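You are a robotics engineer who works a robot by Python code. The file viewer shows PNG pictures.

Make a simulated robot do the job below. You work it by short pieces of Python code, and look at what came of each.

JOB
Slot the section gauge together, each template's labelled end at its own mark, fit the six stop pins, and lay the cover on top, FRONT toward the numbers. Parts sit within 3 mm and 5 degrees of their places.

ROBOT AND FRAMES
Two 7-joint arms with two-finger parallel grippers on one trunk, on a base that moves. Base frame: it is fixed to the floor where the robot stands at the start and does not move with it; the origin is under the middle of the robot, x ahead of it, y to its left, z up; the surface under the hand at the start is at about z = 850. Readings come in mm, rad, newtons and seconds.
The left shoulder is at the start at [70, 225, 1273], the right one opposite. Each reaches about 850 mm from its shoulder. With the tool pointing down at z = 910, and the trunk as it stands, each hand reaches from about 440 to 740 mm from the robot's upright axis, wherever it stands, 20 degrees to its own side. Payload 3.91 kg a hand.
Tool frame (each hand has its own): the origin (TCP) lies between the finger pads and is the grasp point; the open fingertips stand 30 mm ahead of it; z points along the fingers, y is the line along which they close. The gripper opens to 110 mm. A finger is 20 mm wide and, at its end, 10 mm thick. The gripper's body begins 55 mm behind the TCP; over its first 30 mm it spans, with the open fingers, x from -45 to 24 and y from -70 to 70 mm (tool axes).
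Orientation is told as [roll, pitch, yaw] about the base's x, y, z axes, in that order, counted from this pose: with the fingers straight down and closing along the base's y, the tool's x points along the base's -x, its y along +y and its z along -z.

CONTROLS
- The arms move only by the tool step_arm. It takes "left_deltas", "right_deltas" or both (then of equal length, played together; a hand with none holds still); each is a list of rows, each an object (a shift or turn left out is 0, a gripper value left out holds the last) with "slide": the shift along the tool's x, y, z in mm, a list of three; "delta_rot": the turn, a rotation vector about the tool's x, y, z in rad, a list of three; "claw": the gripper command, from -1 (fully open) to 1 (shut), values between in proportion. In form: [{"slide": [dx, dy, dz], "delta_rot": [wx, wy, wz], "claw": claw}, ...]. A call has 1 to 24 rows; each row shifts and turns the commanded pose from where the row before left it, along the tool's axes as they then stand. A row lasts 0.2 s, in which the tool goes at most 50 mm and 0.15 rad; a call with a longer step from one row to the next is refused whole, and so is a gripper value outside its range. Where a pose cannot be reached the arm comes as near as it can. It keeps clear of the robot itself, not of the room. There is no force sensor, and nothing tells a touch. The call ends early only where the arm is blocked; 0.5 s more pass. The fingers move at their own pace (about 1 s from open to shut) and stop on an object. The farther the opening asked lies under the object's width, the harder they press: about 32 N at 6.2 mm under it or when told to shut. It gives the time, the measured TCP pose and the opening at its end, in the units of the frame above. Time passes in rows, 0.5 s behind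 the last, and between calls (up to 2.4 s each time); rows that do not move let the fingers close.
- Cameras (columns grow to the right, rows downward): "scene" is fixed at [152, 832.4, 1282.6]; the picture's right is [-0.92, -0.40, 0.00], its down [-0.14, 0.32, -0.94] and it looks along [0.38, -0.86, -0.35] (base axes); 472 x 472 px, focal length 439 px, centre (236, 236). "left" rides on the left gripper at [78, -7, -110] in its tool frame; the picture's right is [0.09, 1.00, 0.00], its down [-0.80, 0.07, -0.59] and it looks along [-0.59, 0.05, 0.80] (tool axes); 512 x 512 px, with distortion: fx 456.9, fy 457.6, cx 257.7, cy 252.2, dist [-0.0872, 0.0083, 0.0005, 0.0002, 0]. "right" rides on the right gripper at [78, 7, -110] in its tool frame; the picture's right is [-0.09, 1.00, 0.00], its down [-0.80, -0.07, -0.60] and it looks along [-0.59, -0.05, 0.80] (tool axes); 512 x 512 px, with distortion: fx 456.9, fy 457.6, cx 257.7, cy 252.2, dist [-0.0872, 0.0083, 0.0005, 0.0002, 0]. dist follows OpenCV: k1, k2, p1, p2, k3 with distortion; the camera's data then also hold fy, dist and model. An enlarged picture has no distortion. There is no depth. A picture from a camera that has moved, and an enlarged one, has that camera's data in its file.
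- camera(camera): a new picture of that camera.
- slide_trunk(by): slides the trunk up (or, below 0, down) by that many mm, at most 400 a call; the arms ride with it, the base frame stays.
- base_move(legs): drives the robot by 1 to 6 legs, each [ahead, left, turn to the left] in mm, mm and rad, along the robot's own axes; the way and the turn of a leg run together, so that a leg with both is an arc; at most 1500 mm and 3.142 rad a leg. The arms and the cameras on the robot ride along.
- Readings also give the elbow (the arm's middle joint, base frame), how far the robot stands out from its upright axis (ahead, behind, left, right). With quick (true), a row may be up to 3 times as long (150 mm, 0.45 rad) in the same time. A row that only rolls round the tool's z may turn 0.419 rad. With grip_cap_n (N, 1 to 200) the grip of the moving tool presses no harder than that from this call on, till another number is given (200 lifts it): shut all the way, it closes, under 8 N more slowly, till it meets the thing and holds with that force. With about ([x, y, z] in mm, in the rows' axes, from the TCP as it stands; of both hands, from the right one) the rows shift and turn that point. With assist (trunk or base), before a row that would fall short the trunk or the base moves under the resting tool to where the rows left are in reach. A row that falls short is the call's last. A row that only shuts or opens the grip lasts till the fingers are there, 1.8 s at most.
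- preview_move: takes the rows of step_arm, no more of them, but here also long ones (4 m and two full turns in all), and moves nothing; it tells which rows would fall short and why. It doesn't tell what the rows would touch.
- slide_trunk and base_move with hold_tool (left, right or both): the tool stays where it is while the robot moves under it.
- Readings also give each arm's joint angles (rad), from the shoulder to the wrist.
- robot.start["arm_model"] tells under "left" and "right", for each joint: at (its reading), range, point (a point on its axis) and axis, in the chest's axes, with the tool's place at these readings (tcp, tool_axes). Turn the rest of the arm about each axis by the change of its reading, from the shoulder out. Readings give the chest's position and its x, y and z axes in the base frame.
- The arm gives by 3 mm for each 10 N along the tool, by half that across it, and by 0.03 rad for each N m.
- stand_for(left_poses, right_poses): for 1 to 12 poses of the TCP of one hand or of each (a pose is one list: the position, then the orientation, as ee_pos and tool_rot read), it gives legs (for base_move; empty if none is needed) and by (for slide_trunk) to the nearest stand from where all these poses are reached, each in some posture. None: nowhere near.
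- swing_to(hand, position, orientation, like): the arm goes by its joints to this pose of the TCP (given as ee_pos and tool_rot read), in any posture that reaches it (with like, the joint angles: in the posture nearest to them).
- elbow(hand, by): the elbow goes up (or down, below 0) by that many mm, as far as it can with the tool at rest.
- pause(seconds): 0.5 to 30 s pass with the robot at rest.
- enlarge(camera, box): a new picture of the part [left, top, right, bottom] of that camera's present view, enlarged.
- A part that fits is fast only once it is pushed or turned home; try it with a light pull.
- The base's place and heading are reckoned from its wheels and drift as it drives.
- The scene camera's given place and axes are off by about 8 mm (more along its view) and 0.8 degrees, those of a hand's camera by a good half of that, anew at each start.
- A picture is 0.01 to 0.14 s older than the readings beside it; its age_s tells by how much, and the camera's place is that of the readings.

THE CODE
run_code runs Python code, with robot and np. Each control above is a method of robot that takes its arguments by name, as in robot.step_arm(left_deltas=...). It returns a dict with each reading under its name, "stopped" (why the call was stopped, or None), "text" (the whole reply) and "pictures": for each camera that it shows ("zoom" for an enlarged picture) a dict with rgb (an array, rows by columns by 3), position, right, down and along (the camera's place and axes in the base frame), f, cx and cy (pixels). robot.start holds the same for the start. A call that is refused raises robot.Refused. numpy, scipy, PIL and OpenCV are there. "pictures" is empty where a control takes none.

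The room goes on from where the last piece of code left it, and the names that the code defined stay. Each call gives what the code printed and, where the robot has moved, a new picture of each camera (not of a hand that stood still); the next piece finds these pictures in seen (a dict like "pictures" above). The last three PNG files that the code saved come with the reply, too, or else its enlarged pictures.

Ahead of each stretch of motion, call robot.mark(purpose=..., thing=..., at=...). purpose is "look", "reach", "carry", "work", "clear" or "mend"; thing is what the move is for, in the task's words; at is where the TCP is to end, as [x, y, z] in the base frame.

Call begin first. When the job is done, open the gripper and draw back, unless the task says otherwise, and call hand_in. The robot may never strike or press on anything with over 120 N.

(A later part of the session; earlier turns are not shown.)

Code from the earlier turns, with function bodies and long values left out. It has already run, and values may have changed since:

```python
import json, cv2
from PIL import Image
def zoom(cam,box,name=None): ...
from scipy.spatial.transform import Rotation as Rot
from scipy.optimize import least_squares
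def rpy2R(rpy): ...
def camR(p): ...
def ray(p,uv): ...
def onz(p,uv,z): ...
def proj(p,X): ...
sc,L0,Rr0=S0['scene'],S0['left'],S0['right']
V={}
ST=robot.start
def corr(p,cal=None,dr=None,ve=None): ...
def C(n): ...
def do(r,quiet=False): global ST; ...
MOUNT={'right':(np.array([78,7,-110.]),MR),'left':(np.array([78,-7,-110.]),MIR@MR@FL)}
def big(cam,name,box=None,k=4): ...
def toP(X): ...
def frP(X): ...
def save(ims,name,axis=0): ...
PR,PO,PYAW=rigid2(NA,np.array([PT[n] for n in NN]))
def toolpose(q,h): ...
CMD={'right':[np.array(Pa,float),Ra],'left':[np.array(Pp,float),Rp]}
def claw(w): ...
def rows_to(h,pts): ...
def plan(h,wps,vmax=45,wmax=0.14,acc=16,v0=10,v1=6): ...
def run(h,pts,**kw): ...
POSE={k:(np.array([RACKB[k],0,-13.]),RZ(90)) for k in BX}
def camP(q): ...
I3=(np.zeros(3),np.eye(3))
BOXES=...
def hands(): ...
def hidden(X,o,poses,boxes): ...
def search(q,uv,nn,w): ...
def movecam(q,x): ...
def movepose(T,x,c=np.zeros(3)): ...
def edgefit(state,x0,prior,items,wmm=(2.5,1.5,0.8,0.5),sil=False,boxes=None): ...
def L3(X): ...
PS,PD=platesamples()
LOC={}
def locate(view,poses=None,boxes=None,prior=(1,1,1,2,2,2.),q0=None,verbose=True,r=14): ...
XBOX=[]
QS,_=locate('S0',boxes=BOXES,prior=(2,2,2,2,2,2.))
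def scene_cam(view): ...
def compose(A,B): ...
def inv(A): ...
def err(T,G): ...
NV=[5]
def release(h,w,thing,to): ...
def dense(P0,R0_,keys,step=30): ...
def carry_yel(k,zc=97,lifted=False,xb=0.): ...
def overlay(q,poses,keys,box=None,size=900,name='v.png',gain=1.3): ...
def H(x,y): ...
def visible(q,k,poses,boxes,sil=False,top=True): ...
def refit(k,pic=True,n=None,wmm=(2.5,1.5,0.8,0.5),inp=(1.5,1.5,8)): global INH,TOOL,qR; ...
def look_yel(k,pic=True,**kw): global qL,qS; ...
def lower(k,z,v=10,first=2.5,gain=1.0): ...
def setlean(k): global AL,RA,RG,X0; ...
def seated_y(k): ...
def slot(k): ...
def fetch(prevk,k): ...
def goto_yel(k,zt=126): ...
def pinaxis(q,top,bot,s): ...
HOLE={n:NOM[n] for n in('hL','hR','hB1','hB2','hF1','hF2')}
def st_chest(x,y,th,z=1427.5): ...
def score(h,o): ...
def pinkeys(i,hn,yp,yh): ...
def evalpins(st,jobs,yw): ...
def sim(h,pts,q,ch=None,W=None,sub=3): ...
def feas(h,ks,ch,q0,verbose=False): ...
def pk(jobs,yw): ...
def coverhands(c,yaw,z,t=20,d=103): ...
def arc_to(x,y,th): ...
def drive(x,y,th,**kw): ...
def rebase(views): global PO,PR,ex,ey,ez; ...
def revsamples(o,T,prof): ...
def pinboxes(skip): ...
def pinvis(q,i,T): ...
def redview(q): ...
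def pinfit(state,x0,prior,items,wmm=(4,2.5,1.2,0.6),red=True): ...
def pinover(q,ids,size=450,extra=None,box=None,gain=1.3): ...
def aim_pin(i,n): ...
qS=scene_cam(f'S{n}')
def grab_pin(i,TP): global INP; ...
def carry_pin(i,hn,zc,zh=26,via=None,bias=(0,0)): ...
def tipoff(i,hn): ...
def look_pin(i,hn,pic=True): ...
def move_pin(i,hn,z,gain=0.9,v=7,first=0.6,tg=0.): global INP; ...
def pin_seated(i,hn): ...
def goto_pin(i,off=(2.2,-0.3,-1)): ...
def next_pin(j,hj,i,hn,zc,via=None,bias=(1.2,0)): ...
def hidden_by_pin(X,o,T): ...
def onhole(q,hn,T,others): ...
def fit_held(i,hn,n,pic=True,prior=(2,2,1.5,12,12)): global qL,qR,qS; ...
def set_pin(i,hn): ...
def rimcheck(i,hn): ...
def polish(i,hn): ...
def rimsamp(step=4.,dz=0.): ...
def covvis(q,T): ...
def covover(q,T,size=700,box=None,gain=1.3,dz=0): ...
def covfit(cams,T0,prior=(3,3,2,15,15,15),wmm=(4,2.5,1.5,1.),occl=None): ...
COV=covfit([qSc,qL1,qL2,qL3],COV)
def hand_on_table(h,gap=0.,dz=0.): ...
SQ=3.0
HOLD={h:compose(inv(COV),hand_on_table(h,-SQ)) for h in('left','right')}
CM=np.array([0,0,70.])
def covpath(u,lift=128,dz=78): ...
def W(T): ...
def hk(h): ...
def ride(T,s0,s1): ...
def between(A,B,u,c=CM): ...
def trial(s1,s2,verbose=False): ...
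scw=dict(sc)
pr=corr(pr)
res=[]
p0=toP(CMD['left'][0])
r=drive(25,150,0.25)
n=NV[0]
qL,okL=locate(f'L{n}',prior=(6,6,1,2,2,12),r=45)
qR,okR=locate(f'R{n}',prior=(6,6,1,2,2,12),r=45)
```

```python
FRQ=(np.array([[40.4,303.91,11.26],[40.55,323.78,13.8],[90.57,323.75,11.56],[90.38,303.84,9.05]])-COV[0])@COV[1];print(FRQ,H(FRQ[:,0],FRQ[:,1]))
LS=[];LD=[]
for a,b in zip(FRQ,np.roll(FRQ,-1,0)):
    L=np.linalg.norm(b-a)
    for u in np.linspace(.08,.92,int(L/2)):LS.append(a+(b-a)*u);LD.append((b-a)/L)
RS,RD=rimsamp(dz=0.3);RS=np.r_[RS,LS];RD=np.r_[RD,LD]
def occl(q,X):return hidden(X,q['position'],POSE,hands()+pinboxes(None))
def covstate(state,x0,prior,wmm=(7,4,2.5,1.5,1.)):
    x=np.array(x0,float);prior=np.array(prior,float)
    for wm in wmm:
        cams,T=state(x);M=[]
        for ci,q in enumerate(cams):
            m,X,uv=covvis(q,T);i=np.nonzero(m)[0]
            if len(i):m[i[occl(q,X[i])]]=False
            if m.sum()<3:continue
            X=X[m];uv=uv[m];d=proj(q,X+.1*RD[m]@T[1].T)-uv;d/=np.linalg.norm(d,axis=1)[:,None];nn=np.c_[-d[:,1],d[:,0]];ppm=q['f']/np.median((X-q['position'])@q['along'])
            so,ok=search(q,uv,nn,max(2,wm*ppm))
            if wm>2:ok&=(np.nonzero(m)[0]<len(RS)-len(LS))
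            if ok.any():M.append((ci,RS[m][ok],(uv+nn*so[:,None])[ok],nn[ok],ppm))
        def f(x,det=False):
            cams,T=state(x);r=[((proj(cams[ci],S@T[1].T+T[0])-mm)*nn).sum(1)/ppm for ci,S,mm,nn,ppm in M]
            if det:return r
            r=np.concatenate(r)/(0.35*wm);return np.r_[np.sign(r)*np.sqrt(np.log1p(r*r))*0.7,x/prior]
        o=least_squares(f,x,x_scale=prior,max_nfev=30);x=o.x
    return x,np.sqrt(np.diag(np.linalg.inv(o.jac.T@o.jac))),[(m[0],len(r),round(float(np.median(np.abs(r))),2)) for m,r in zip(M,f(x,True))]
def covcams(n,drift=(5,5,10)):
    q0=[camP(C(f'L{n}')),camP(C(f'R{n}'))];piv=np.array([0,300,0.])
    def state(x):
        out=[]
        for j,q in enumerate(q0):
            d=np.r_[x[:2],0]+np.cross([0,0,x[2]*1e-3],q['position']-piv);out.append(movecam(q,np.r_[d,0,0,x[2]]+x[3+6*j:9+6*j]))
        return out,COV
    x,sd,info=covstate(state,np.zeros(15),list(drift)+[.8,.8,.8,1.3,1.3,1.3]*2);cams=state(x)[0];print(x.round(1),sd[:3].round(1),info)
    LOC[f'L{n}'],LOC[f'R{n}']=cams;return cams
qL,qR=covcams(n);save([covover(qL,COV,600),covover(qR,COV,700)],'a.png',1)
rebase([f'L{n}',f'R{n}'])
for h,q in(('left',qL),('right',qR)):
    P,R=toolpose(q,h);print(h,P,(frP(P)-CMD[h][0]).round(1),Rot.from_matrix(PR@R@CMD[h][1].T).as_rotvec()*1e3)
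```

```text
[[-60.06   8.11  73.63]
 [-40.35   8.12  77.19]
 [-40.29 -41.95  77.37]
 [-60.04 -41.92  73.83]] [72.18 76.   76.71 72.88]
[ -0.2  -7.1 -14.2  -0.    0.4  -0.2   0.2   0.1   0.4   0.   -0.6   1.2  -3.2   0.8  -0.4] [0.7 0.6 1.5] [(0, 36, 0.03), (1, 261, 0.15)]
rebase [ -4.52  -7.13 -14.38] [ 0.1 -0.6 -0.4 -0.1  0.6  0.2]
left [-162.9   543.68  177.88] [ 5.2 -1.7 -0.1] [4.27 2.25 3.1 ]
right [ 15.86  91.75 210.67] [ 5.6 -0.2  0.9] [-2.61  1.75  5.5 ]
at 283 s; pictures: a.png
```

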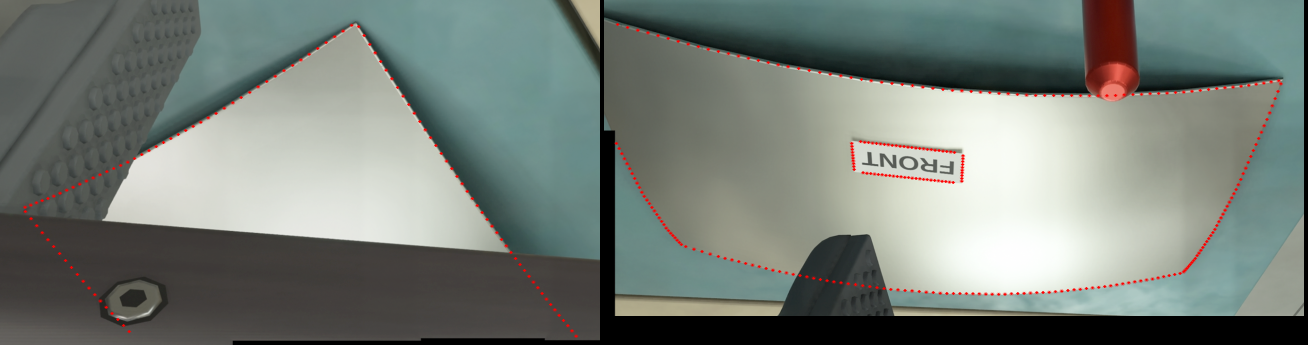

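```python
for h,q in(('left',qL),('right',qR)):
    P,R=toolpose(q,h);CMD[h]=[frP(P),Rot.from_euler('z',0.004).as_matrix()@CMD[h][1]]
z=zoom('scene',[225,150,405,330]);z.update({k:QS[k] for k in('position','right','down','along')})
TLp=toolpose(qL,'left');im=cv2.resize((255*(z['rgb']/255.)**0.6).astype(np.uint8),None,fx=2,fy=2,interpolation=cv2.INTER_CUBIC)
mp,mR=MOUNT['left']
def cube(a,b,c0,c1):return np.array([mp+mR@[i*a,j*b,k] for i in(-1,1) for j in(-1,1) for k in(c0,c1)])
X=cube(15,15,0,-34)@TLp[1].T+TLp[0];uv=proj(z,X)*2
for i in range(8):
    for j in range(i):
        if bin(i^j).count('1')==1:cv2.line(im,tuple(uv[i].astype(int)),tuple(uv[j].astype(int)),(0,255,255),1)
Image.fromarray(im[:700]).save('a.png')
for gap in(12,0):
    T=hand_on_table('right',gap);mp,mR=MOUNT['right'];X=cube(17,17,2,-38)@T[1].T+T[0];print(gap,X.min(0),X.max(0),(X[:,2]-H(X[:,0],np.minimum(X[:,1],155))).min())
```

```text
12 [20.87 94.33 78.56] [ 59.25 149.3  130.41] 21.00054531076473
0 [ 20.87 106.33  78.56] [ 59.25 161.3  130.41] 24.755392491545877
at 283 s; pictures: a.png
```

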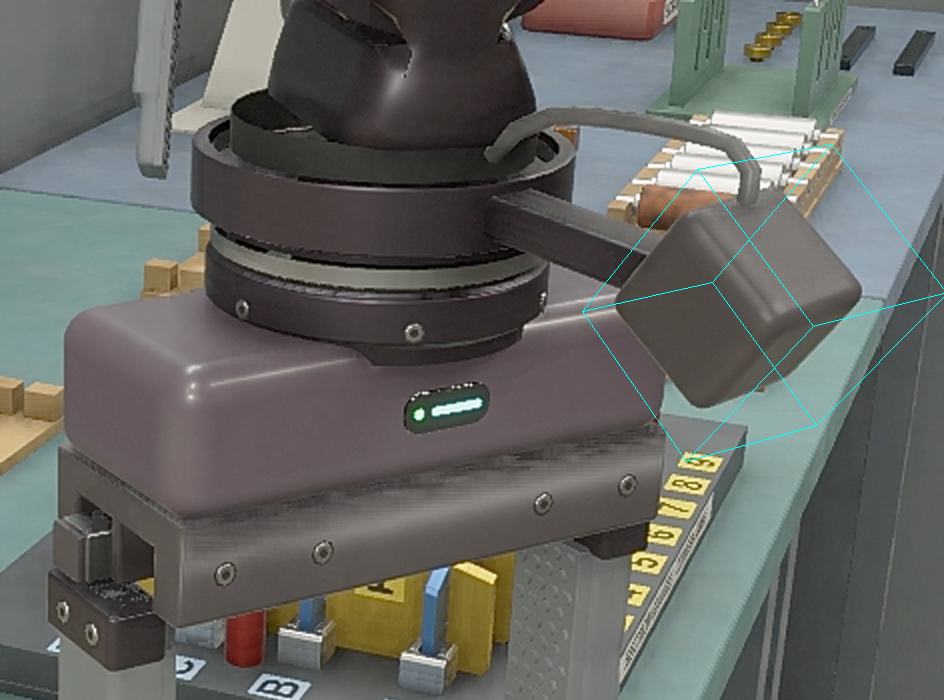

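```python
def stretch(h,pts,N):
    P=np.array([CMD[h][0]]+[p[0] for p in pts]);Rs=Rot.from_matrix(np.array([CMD[h][1]]+[p[1] for p in pts]))
    from scipy.spatial.transform import Slerp
    t=np.arange(len(P));u=np.linspace(0,t[-1],N+1)[1:];S=Slerp(t,Rs)(u).as_matrix()
    return [(np.array([np.interp(v,t,P[:,k]) for k in range(3)]),S[i],None) for i,v in enumerate(u)]
def run2(pl,pr,check=True):
    assert len(pl)==len(pr)
    while pl:
        k=len(pl) if len(pl)<=24 else int(np.ceil(len(pl)/np.ceil(len(pl)/24)))
        a,pl,b,pr=pl[:k],pl[k:],pr[:k],pr[k:];kw=dict(left_deltas=rows_to('left',a),right_deltas=rows_to('right',b))
        if check:
            tx=robot.preview_move(**kw)['text'];assert 'short' not in tx,tx
        r=do(robot.step_arm(**kw),quiet=True)
        for h,p in(('left',a),('right',b)):
            CMD[h]=[p[-1][0],p[-1][1]];eP=np.array(r[h+'_ee_pos'])-CMD[h][0];eR=Rot.from_matrix(rpy2R(r[h+'_tool_rot'])@CMD[h][1].T).as_rotvec()
            print(h,len(p),'rows t',r['t'],'at',toP(r[h+'_ee_pos']).round(1),'err',(eP@PR).round(1),(eR@PR*1e3).round(1),'w',r[h+'_width'],'q',np.array(r[h+'_joint angles']))
        if r.get('stopped'):raise RuntimeError('stopped')
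    return r
P={}
for h in('left','right'):
    a=W(hand_on_table(h,12,130 if h=='right' else 95));b=W(hand_on_table(h,12,7))
    P[h]=plan(h,[dict(P=a[0],R=a[1],r=20),dict(P=b[0],v=20)],v0=8,v1=4)
N=max(len(p) for p in P.values());P={h:stretch(h,P[h],N) for h in P}
print(N,np.array([toP(p[0]) for p in P['right']]).round(0).tolist())
robot.mark(purpose='reach',thing='cover',at=L3(hand_on_table('left')[0]))
run2(P['left'],P['right'])
NV[0]+=1;n=NV[0];big('left',f'L{n}');big('right',f'R{n}')
qL,qR=covcams(n,(1.5,1.5,2));save([covover(qL,COV,650),covover(qR,COV,650)],'a.png',1)
for h,q in(('left',qL),('right',qR)):
    T=toolpose(q,h);print(h,*err(T,hand_on_table(h,12,7)))
```

```text
14 [[18.0, 103.0, 206.0], [23.0, 125.0, 196.0], [29.0, 154.0, 183.0], [36.0, 187.0, 169.0], [42.0, 216.0, 155.0], [46.0, 237.0, 143.0], [48.0, 244.0, 128.0], [48.0, 245.0, 112.0], [48.0, 245.0, 95.0], [48.0, 245.0, 79.0], [48.0, 245.0, 62.0], [48.0, 245.0, 46.0], [48.0, 245.0, 30.0], [48.0, 245.0, 20.0]]
left 14 rows t 287.1 at [ 49.8 481.9  20.9] err [ 1.8 -0.5  0.4] [ 3.2 -0.  -0.5] w 93.3 q [ 1.18  0.42 -1.95  1.19 -0.78  0.13  0.51]
right 14 rows t 287.1 at [ 47.1 247.8  19.1] err [-0.9  3.2 -1.4] [-1.2  3.8  6.1] w 92.7 q [ 0.51  0.73 -1.11  1.54 -0.91 -0.45  0.61]
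[ 0.4  1.  -0.6  0.2  0.4 -0.5  0.3 -0.3 -0.1 -0.1 -0.1 -0.1 -0.1  0.1 -0. ] [1.  0.8 1.7] [(0, 28, 0.04), (1, 28, 0.05)]
left [ 1.48  1.3  -0.3 ] [ 4.26  0.21 -3.02]
right [-0.35  3.42 -1.78] [-1.33  4.33  5.58]
at 287 s; pictures: scene, right, left, a.png
```

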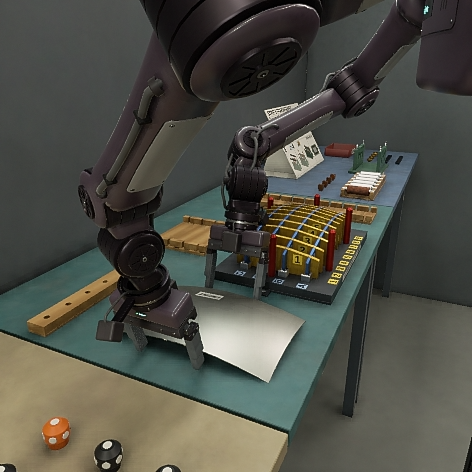

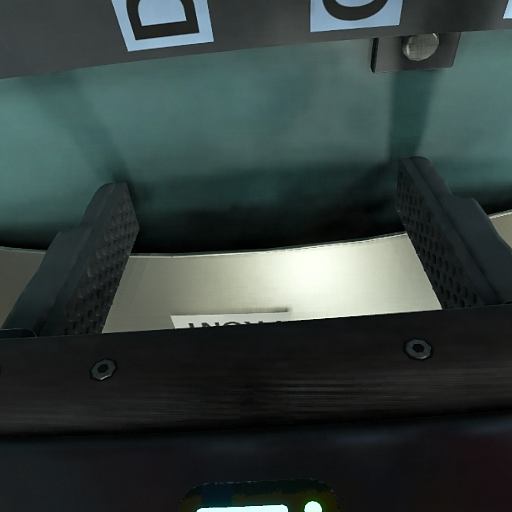

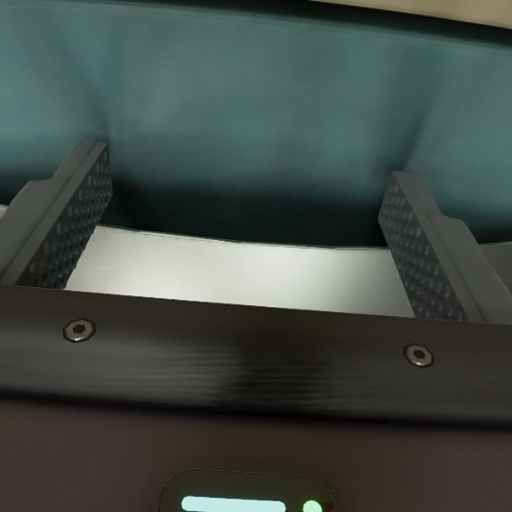

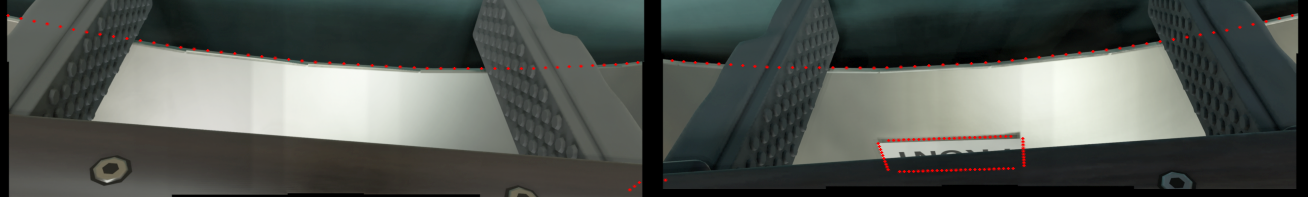

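```python
OFF={}
for h,q in(('left',qL),('right',qR)):
    T=toolpose(q,h);OFF[h]=(T[0]-toP(CMD[h][0]),T[1]@(PR.T@CMD[h][1]).T)
def cmd(h,T):return frP(T[0]-OFF[h][0]),PR@OFF[h][1].T@T[1],None
seq=[(11.5,5),(10,2),(7,0.3),(4,0),(1.5,0),(-0.5,0),(-2,0),(-SQ,0)]
robot.mark(purpose='reach',thing='cover',at=L3(hand_on_table('left')[0]))
r=run2(*[[cmd(h,hand_on_table(h,g,dz)) for g,dz in seq] for h in('left','right')])
for h in('left','right'):print(h,'gap by readings',(toP(r[h+'_ee_pos'])-hand_on_table(h)[0]).round(1))
NV[0]+=1;n=NV[0];big('left',f'L{n}');big('right',f'R{n}')
za=zoom('scene',[170,320,230,380]);zb=zoom('left',[40,120,180,260]);zc=zoom('right',[340,130,480,270]);save([za['rgb'],zb['rgb'],zc['rgb']],'a.png',1)
```

```text
left 8 rows t 289.0 at [ 45.7 468.6  12. ] err [-0.8  2.5 -1.8] [ 4.4  5.9 -3.4] w 93.2 q [ 1.15  0.4  -1.94  1.17 -0.78  0.11  0.52]
right 8 rows t 289.0 at [ 47.1 256.9  12.6] err [-1.2  0.8 -2.7] [-2.5  4.3  8.5] w 92.7 q [ 0.51  0.7  -1.11  1.52 -0.9  -0.47  0.6 ]
left gap by readings [-2.3 -1.8 -1.5]
right gap by readings [-0.9  0.3 -0.9]
at 289 s; pictures: scene, right, left, a.png
```

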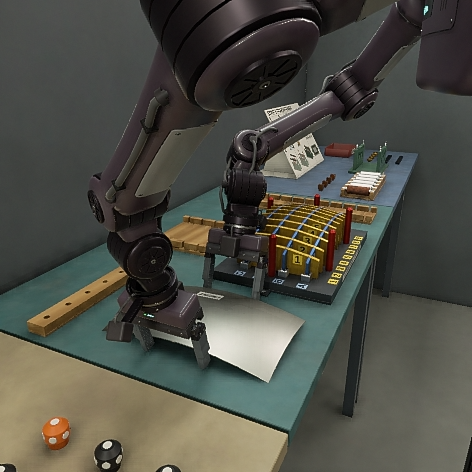

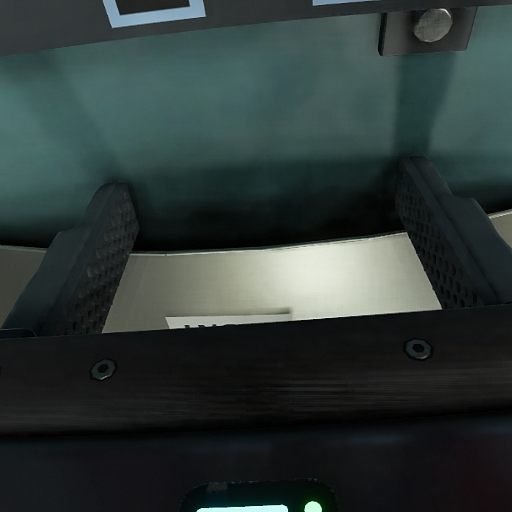

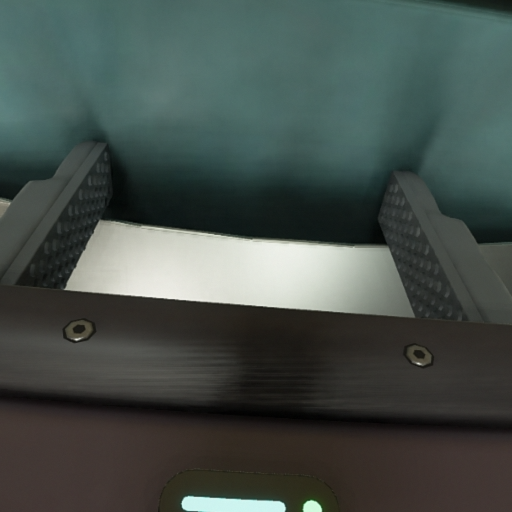

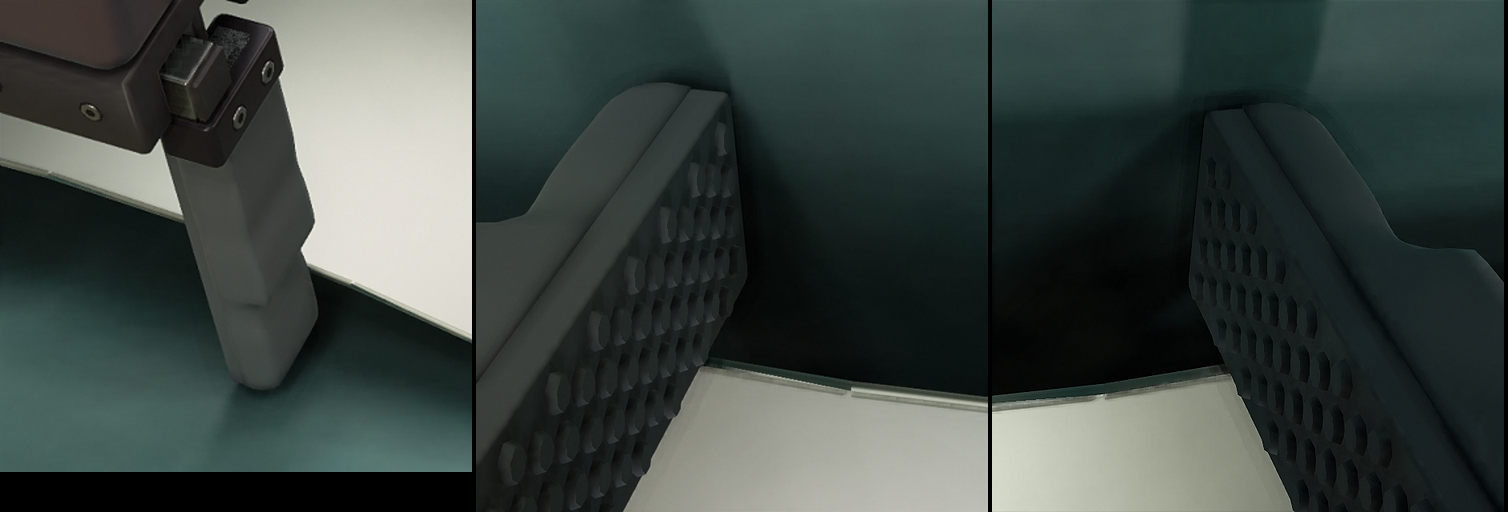

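```python
def CP(h):return toP(CMD[h][0]),PR.T@CMD[h][1]
VC=COV;HC={h:compose(inv(COV),CP(h)) for h in CMD}
def cover_rows(Ts):
    global VC
    r=run2(*[[W(compose(T,HC[h]))+(None,) for T in Ts] for h in('left','right')]);VC=Ts[-1];return r
def up(T,z):return (T[0]+[0,0,z],T[1])
robot.mark(purpose='carry',thing='cover',at=L3(compose(I3,HOLD['left'])[0]))
r=cover_rows([up(COV,z) for z in(1.5,4.5,9,14,18,20)])
def cover_look(T0,scene_box=None,landmarks=False,prior=(3,3,3,20,20,12),wmm=(4,2.5,1.5,1.)):
    global qL,qR,qS
    NV[0]+=1;n=NV[0];big('left',f'L{n}');big('right',f'R{n}');big('scene',f'S{n}',scene_box,k=6);qS=scene_cam(f'S{n}')
    q0=[camP(C(f'L{n}')),camP(C(f'R{n}'))]
    state=lambda x:([movecam(q0[0],x[6:12]),movecam(q0[1],x[12:18]),qS],movepose(T0,x[:6],CM))
    x,sd,info=covstate(state,np.zeros(18),list(prior)+[1.2,1.2,1,2,2,2]*2,wmm);(qL,qR,_),T=state(x);print('cover vs plan',x[:6].round(1),'+-',sd[:6].round(1),'cams',x[6:].round(1),info)
    save([covover(qL,T,480),covover(qR,T,480),covover(qS,T,560)],'a.png',1);return T
T=cover_look(VC,[95,260,315,390])
```

```text
left 6 rows t 290.6 at [ 45.9 467.8  31.4] err [-0.6  1.7 -2.4] [ 9.4  6.9 -1.7] w 93.6 q [ 1.19  0.43 -1.93  1.24 -0.81  0.09  0.55]
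right 6 rows t 290.6 at [ 46.8 255.9  33. ] err [-1.5 -0.2 -2.3] [-8.5  4.3  4.5] w 92.7 q [ 0.52  0.72 -1.09  1.58 -0.95 -0.49  0.66]
cover vs plan [-0.2 -0.6 -1.8 -0.7  5.2 -2.1] +- [0.2 0.6 0.4 1.2 1.4 1.2] cams [ 0.4  1.1 -0.9  0.7 -0.6 -0.2 -0.1  0.   0.1  0.1  0.2 -0.1] [(0, 24, 0.02), (1, 29, 0.03), (2, 146, 0.13)]
at 291 s; pictures: scene, right, left, a.png
```

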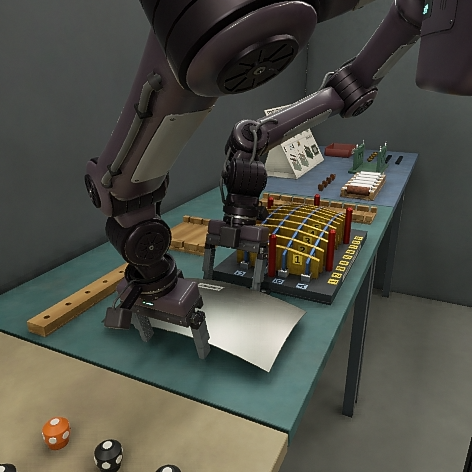

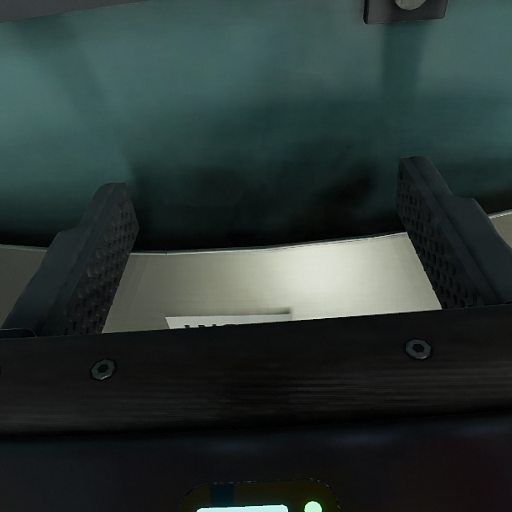

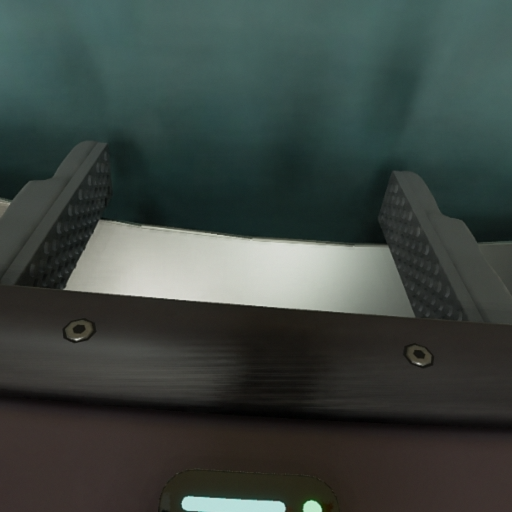

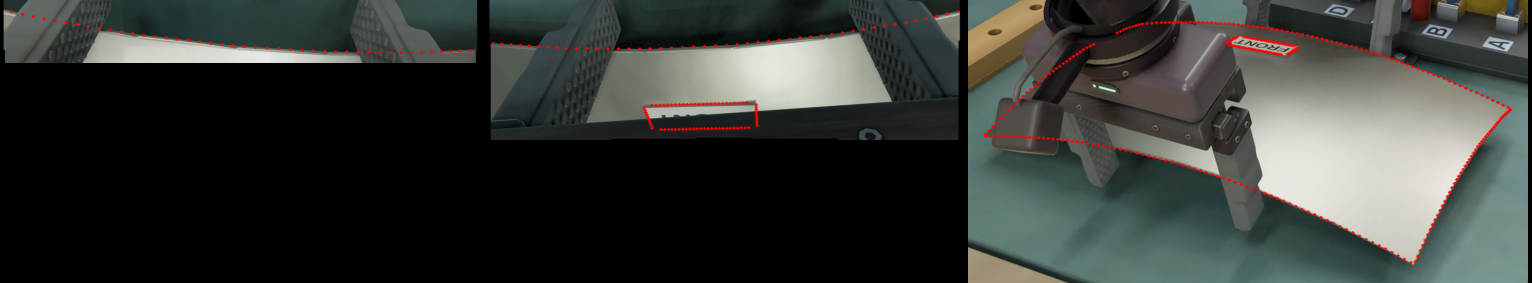

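```python
r=cover_rows([up(COV,z) for z in(24,33,47,64,82,99,114,125,131,133)])
s1=ST['robot x, y, heading']
r=drive(45,135,-0.75)
s2=ST['robot x, y, heading']
# the commanded hand poses keep their relation; the cover's frame rides along
VC=ride(VC,s1,s2);print(VC[0],np.degrees(Rot.from_matrix(VC[1]).as_rotvec()))
for h in CMD:print(h,np.array(r[h+'_joint angles']))
print('hand distance',np.linalg.norm(np.array(r['left_ee_pos'])-r['right_ee_pos']),np.linalg.norm(CMD['left'][0]-CMD['right'][0]))
```

```text
left 10 rows t 293.0 at [ 45.5 468.1 141.9] err [-1.   2.  -4.9] [ 9.4  4.  -1.8] w 93.7 q [ 1.39  0.57 -1.85  1.55 -0.99  0.09  0.7 ]
right 10 rows t 293.0 at [ 46.6 255.7 145.1] err [-1.7 -0.5 -3.2] [-7.5  4.4 -0.5] w 92.7 q [ 0.66  0.81 -0.99  1.87 -1.27 -0.46  1.  ]
base [ 45.7  134.8   -0.74] t 305.1
right [268.1, -235.3, 1016.1] [-1.5  2.1 -2.4] [2.7 9.3 2.4]
left [447.1, -121.2, 1013.6] [ 0.4  3.4 -3.4] [ 7.6 -6.4 -3.5]
[-45.4  -58.96  67.33] [ 1.82  3.68 33.74]
right [ 0.66  0.81 -0.99  1.88 -1.27 -0.46  1.  ]
left [ 1.39  0.57 -1.85  1.55 -0.99  0.09  0.7 ]
hand distance 212.28768216738342 209.94167221205637
at 305 s; pictures: scene, right, left
```

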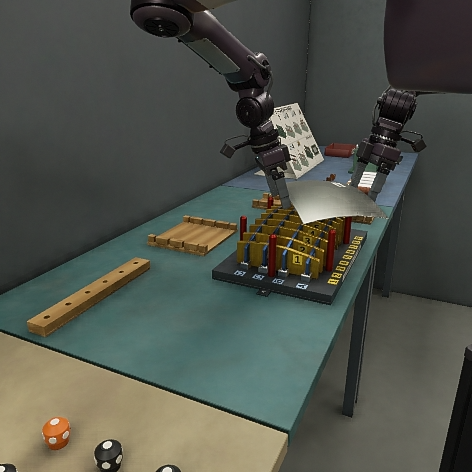

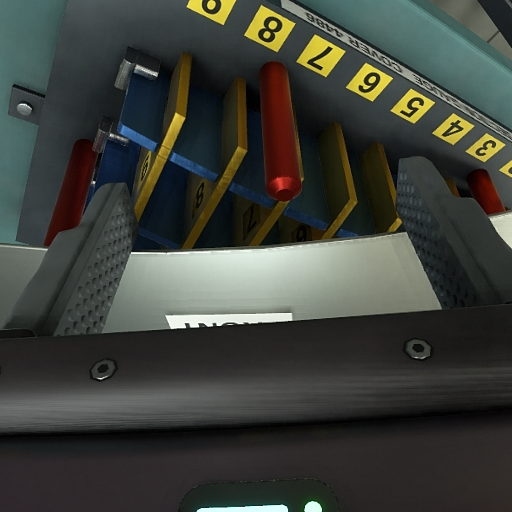

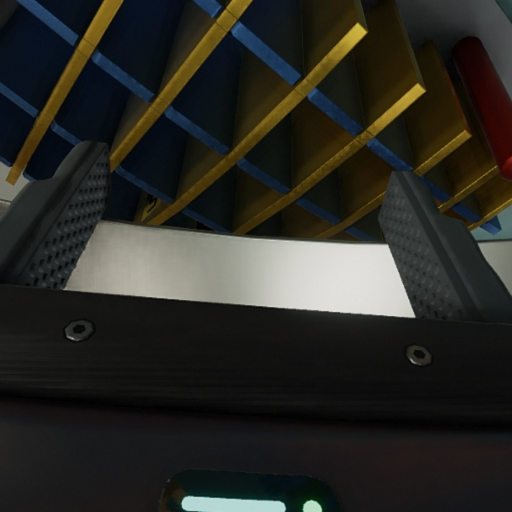

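```python
NV[0]+=1;n=NV[0]
big('right',f'R{n}');big('left',f'L{n}')
a=robot.camera(camera='scene')['pictures']['scene']['rgb']
Image.fromarray(cv2.resize(a,None,fx=2,fy=2,interpolation=cv2.INTER_CUBIC)).save('s.png')
Image.fromarray(cv2.resize(V[f'R{n}']['rgb'],(1000,1000),interpolation=cv2.INTER_AREA)).save('r.png')
Image.fromarray(cv2.resize(V[f'L{n}']['rgb'],(1000,1000),interpolation=cv2.INTER_AREA)).save('l.png')
print(XBOX)
```

```text
[((array([-101.5,  -85. ,    0. ]), array([[1., 0., 0.],
       [0., 1., 0.],
       [0., 0., 1.]])), array([-8, -8,  0]), array([ 8,  8, 94])), ((array([   0. , -164.5,    0. ]), array([[1., 0., 0.],
       [0., 1., 0.],
       [0., 0., 1.]])), array([-8, -8,  0]), array([ 8,  8, 94])), ((array([-101.5,   85. ,    0. ]), array([[1., 0., 0.],
       [0., 1., 0.],
       [0., 0., 1.]])), array([-8, -8,  0]), array([ 8,  8, 94])), ((array([101.5, -85. ,   0. ]), array([[1., 0., 0.],
       [0., 1., 0.],
       [0., 0., 1.]])), array([-8, -8,  0]), array([ 8,  8, 94])), ((array([101.5,  85. ,   0. ]), array([[1., 0., 0.],
       [0., 1., 0.],
       [0., 0., 1.]])), array([-8, -8,  0]), array([ 8,  8, 94])), ((array([  0. , 164.5,   0. ]), array([[1., 0., 0.],
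       [0., 1., 0.],
       [0., 0., 1.]])), array([-8, -8,  0]), array([ 8,  8, 94]))]
at 305 s; pictures: s.png, r.png, l.png
```

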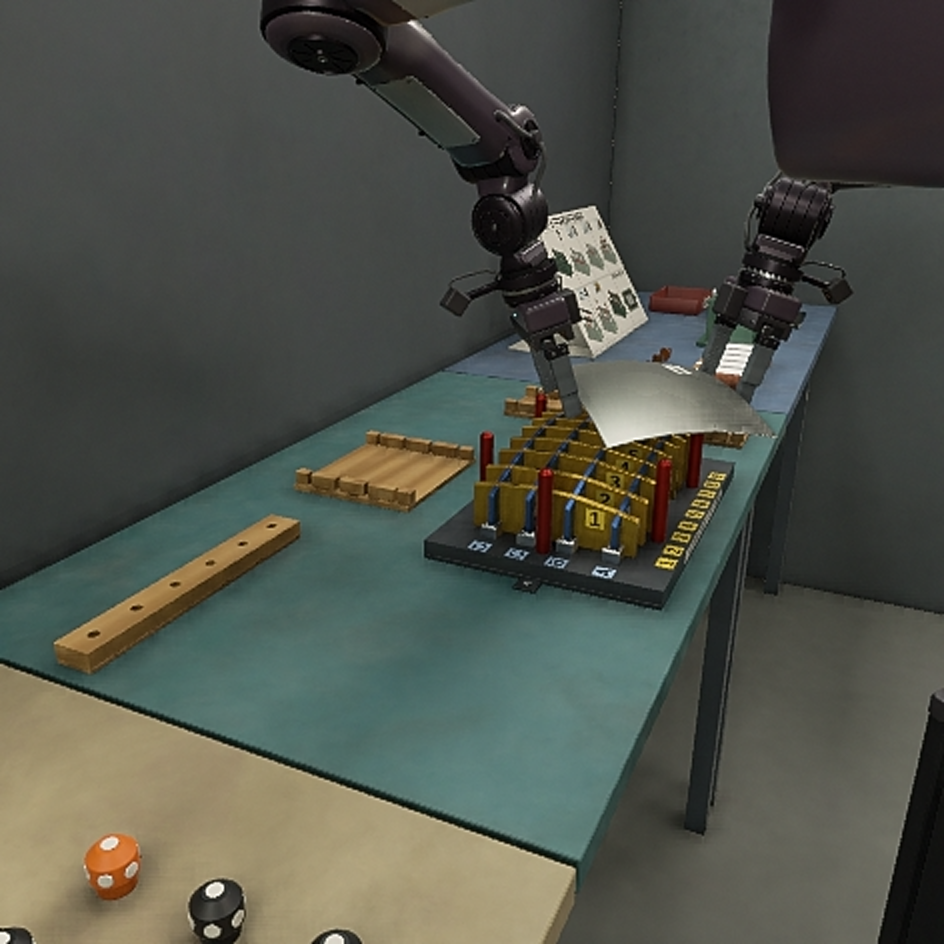

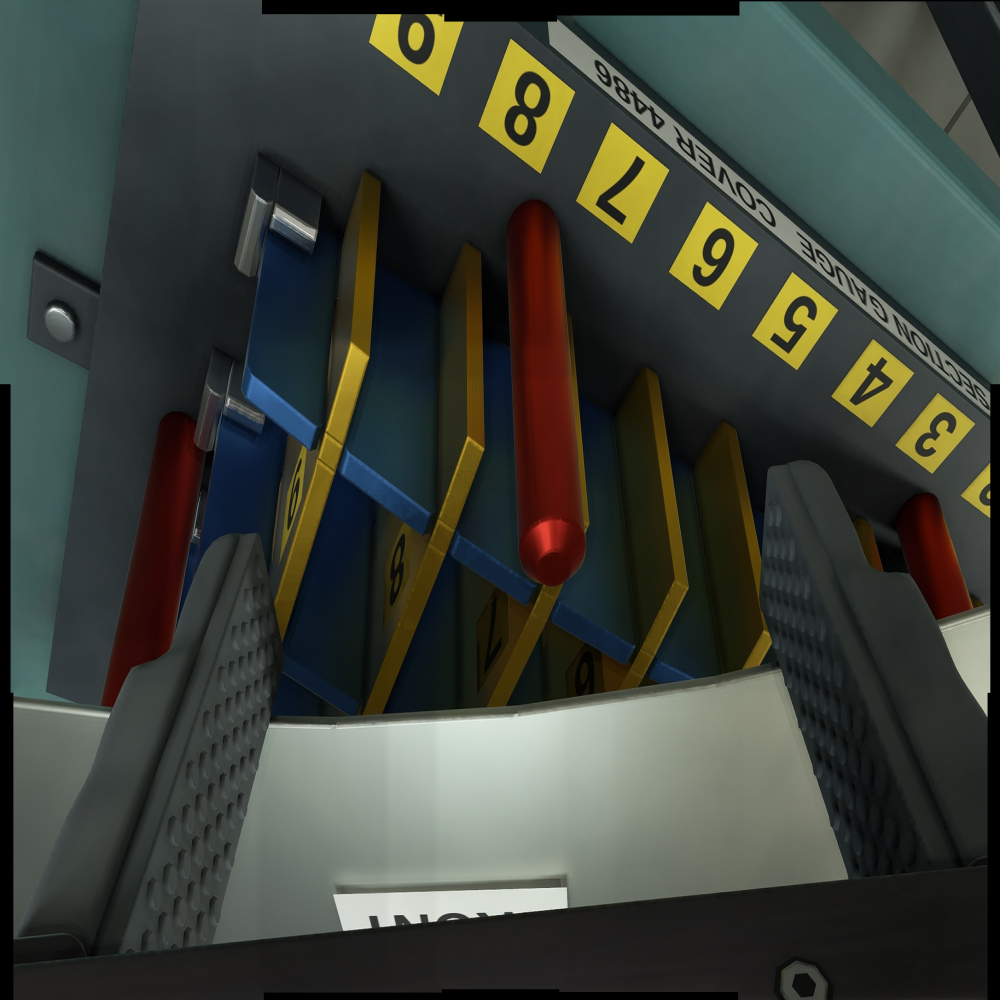

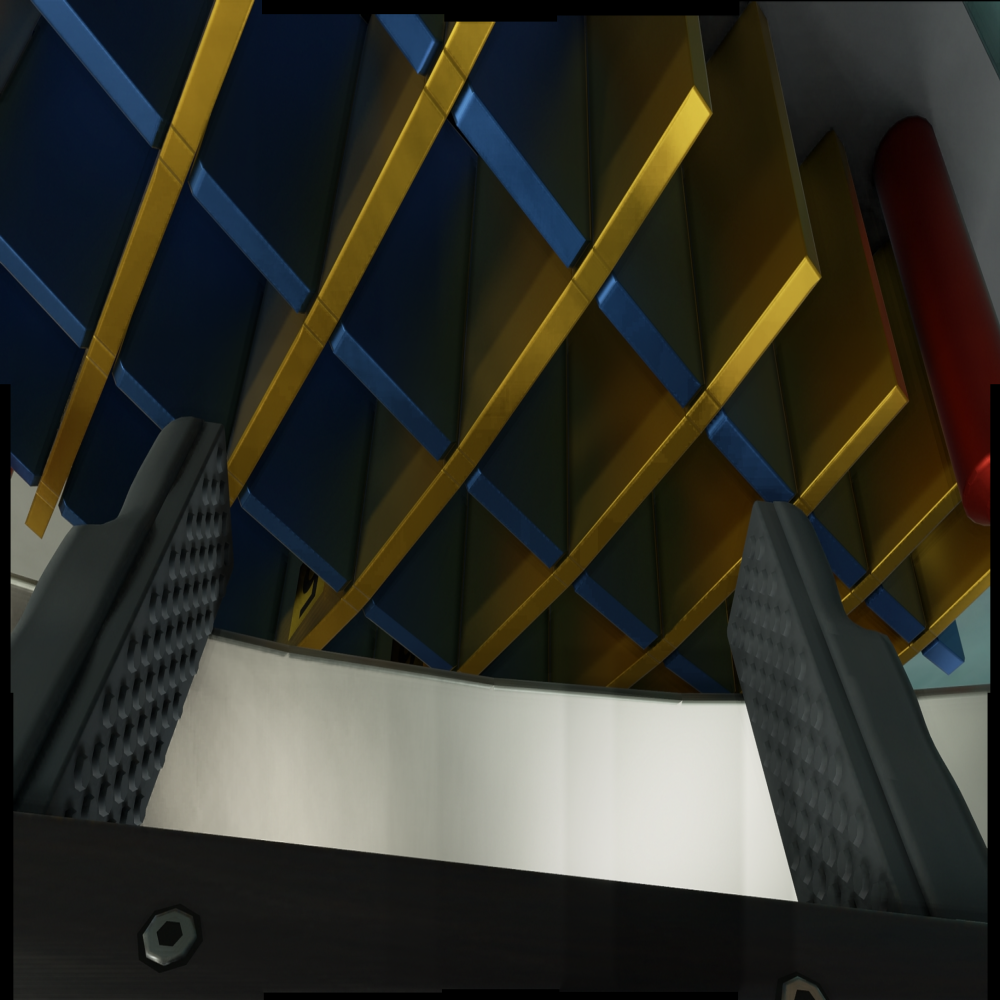

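```python
qr,ok=locate(f'R{n}',prior=(6,6,1,2,2,12),r=45)
q0=camP(C(f'R{n}'));print(q0['position'],qr['position'])
print(list(POSE.keys()))
# drift from the right camera
def drift_of(a,b):
    Rz=Rot.from_matrix(camR(b)@camR(a).T).as_rotvec();return b['position']-a['position'],Rz*1e3
print(drift_of(q0,qr))
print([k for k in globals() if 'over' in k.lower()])
```

```text
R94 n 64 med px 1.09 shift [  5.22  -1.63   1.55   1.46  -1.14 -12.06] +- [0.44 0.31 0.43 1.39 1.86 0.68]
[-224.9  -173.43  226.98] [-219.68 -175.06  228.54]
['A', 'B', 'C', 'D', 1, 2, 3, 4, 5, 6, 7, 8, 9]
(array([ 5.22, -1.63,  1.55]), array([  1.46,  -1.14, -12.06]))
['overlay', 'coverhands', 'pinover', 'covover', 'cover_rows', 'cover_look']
at 305 s; pictures: none, as the robot has not moved
```

```python
q0=[camP(C(f'L{n}')),camP(C(f'R{n}'))]
piv=q0[1]['position'].copy()
def dcams(x):
    out=[]
    for j,q in enumerate(q0):
        d=np.r_[x[:2],0]+np.cross([0,0,x[2]*1e-3],q['position']-piv);out.append(movecam(q,np.r_[d,0,0,x[2]]+x[3+6*j:9+6*j]))
    return out
x0=np.zeros(15);x0[:3]=[5.2,-1.6,-12.06]
covbox=[(VC,np.array([-92,-155,40]),np.array([92,155,95]))]
items=[(0,k) for k in POSE]+[(1,k) for k in POSE]
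prior=np.array([20,20,40]+[.8,.8,1.2,1.5,1.5,1.5]*2)
x,sd,info=edgefit(lambda x:(dcams(x),POSE),x0,prior,items,wmm=(3,2,1.2,.8),boxes=BOXES+hands()+XBOX+covbox)
print(x.round(1),sd.round(1),info)
cl,cr=dcams(x);print(drift_of(q0[0],cl),drift_of(q0[1],cr))
```

```text
[  2.4  -1.5 -10.6  -0.5   0.9  -2.3   0.3  -0.3  -1.2   0.5  -1.   -1.   -0.5  -0.2  -0.4] [0.6 0.7 1.3 0.6 0.6 0.2 1.2 1.2 1.2 0.6 0.6 0.4 1.2 1.4 1.2] [(0, 'A', 14, 0.1), (0, 'B', 17, 0.43), (0, 'C', 60, 0.37), (0, 'D', 55, 0.35), (0, 3, 9, 0.66), (0, 4, 27, 0.29), (0, 5, 25, 0.27), (0, 6, 39, 0.02), (0, 7, 65, 0.14), (0, 8, 11, 0.17), (0, 9, 1, 0.67), (1, 'A', 73, 0.29), (1, 'B', 10, 0.55), (1, 5, 17, 0.24), (1, 6, 20, 0.71), (1, 8, 58, 0.08), (1, 9, 13, 0.39)]
(array([ 4.45, -4.24, -2.3 ]), array([  0.29,  -0.34, -11.77])) (array([ 2.93, -2.42, -0.99]), array([ -0.49,  -0.25, -10.96]))
at 305 s; pictures: none, as the robot has not moved
```

```python
qr2,ok=locate(f'R{n}',q0=cr,prior=(2,2,2,2,2,3),r=10)
print(drift_of(q0[1],qr2))
def lmover(q,size=900):
    uv=proj(q,PS);Hh,Ww=q['rgb'].shape[:2];s=size/Ww
    im=cv2.resize(q['rgb'],(size,int(Hh*s)),interpolation=cv2.INTER_AREA).copy()
    m=(uv[:,0]>0)&(uv[:,0]<Ww)&(uv[:,1]>0)&(uv[:,1]<Hh)&((PS-q['position'])@q['along']>20)
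    for u,v in uv[m]:cv2.circle(im,(int(u*s*16),int(v*s*16)),20,(255,0,0),-1,cv2.LINE_AA,4)
    return im
Image.fromarray(lmover(qr2,1100)).save('a.png')
o=overlay(qr2,POSE,list(POSE),size=1100,name='b.png')
o=overlay(cl,POSE,list(POSE),size=1100,name='c.png')
```

```text
R94 n 55 med px 1.05 shift [ 1.13 -0.47  0.21 -0.04 -0.42 -3.16] +- [0.45 0.35 0.41 1.45 1.88 0.74]
(array([ 4.07, -2.89, -0.77]), array([ -0.53,  -0.67, -14.12]))
at 305 s; pictures: a.png, b.png, c.png
```

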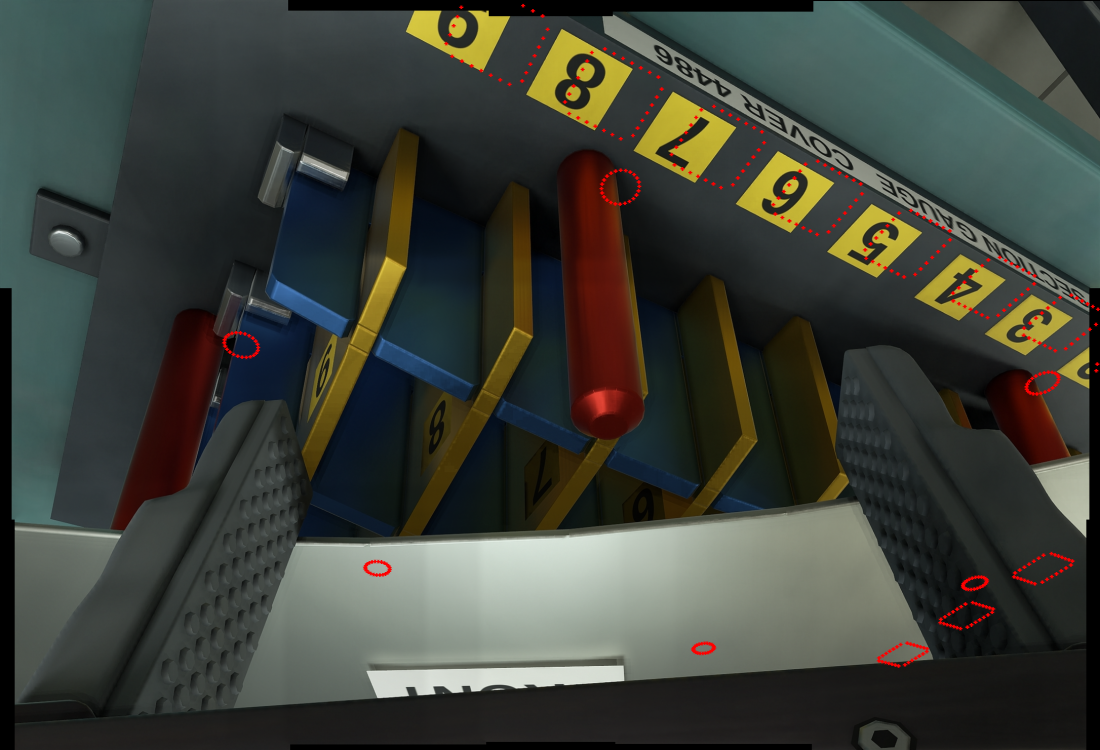

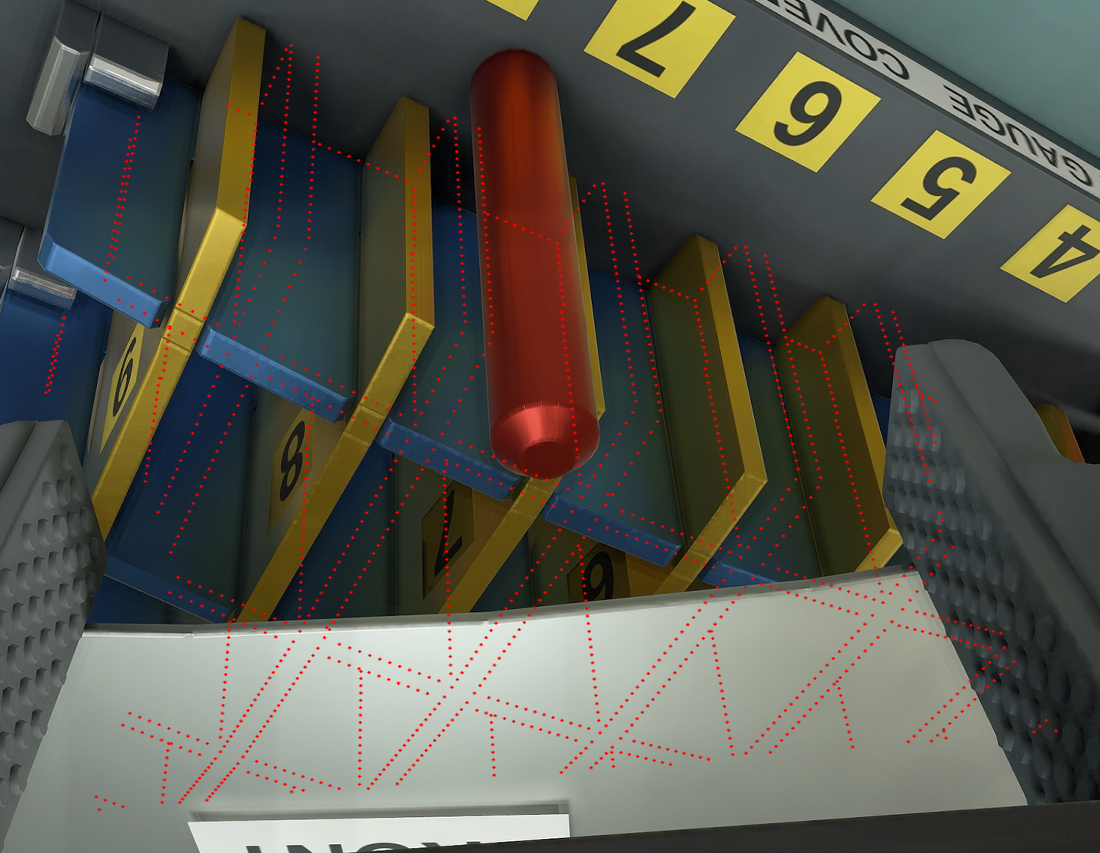

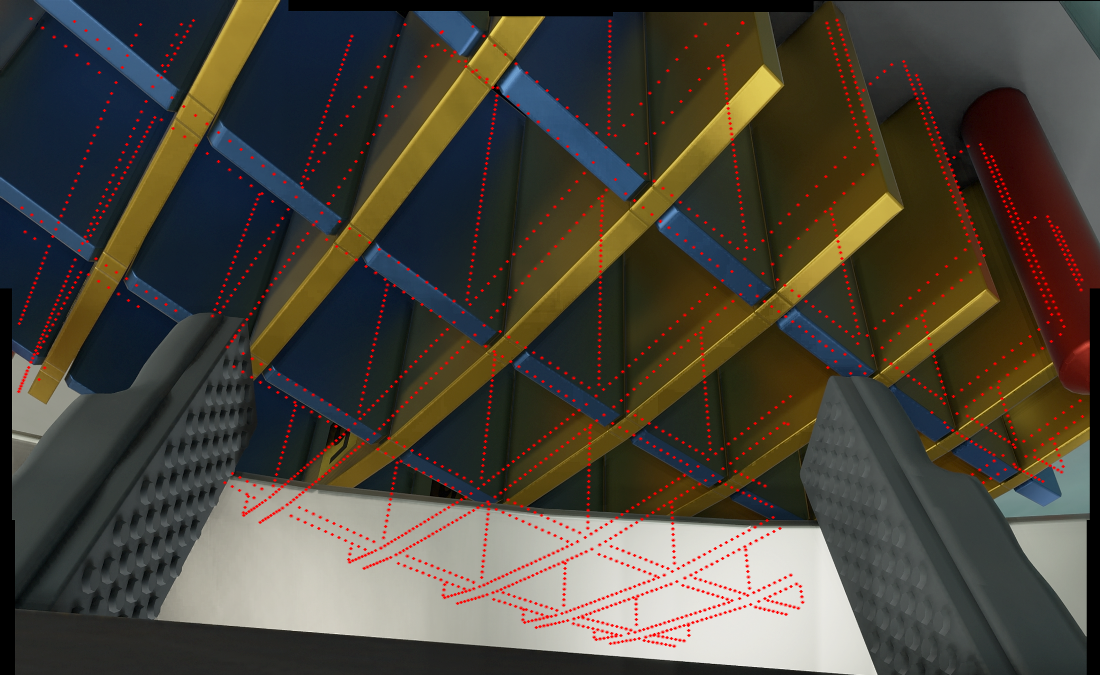

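```python
qi=movecam(q0[1],np.array([2,9.5,0,0,0,0.]))
qr,ok=locate(f'R{n}',q0=qi,prior=(6,6,1,2,2,15),r=45)
print(drift_of(q0[1],qr))
qr,ok=locate(f'R{n}',q0=qr,prior=(6,6,1,2,2,15),r=14)
print(drift_of(q0[1],qr))
Image.fromarray(lmover(qr,1100)).save('a.png')
```

```text
R94 n 116 med px 0.54 shift [ 2.25 -3.8  -1.06  0.06 -1.82 -8.21] +- [0.45 0.15 0.26 0.69 1.87 0.45]
(array([ 4.25,  5.7 , -1.06]), array([ 0.06, -1.82, -8.21]))
R94 n 119 med px 0.51 shift [-1.19 -0.1  -0.34  0.29 -2.27  0.89] +- [0.44 0.13 0.24 0.63 1.85 0.41]
(array([ 3.07,  5.6 , -1.4 ]), array([ 0.37, -4.09, -7.32]))
at 305 s; pictures: a.png
```

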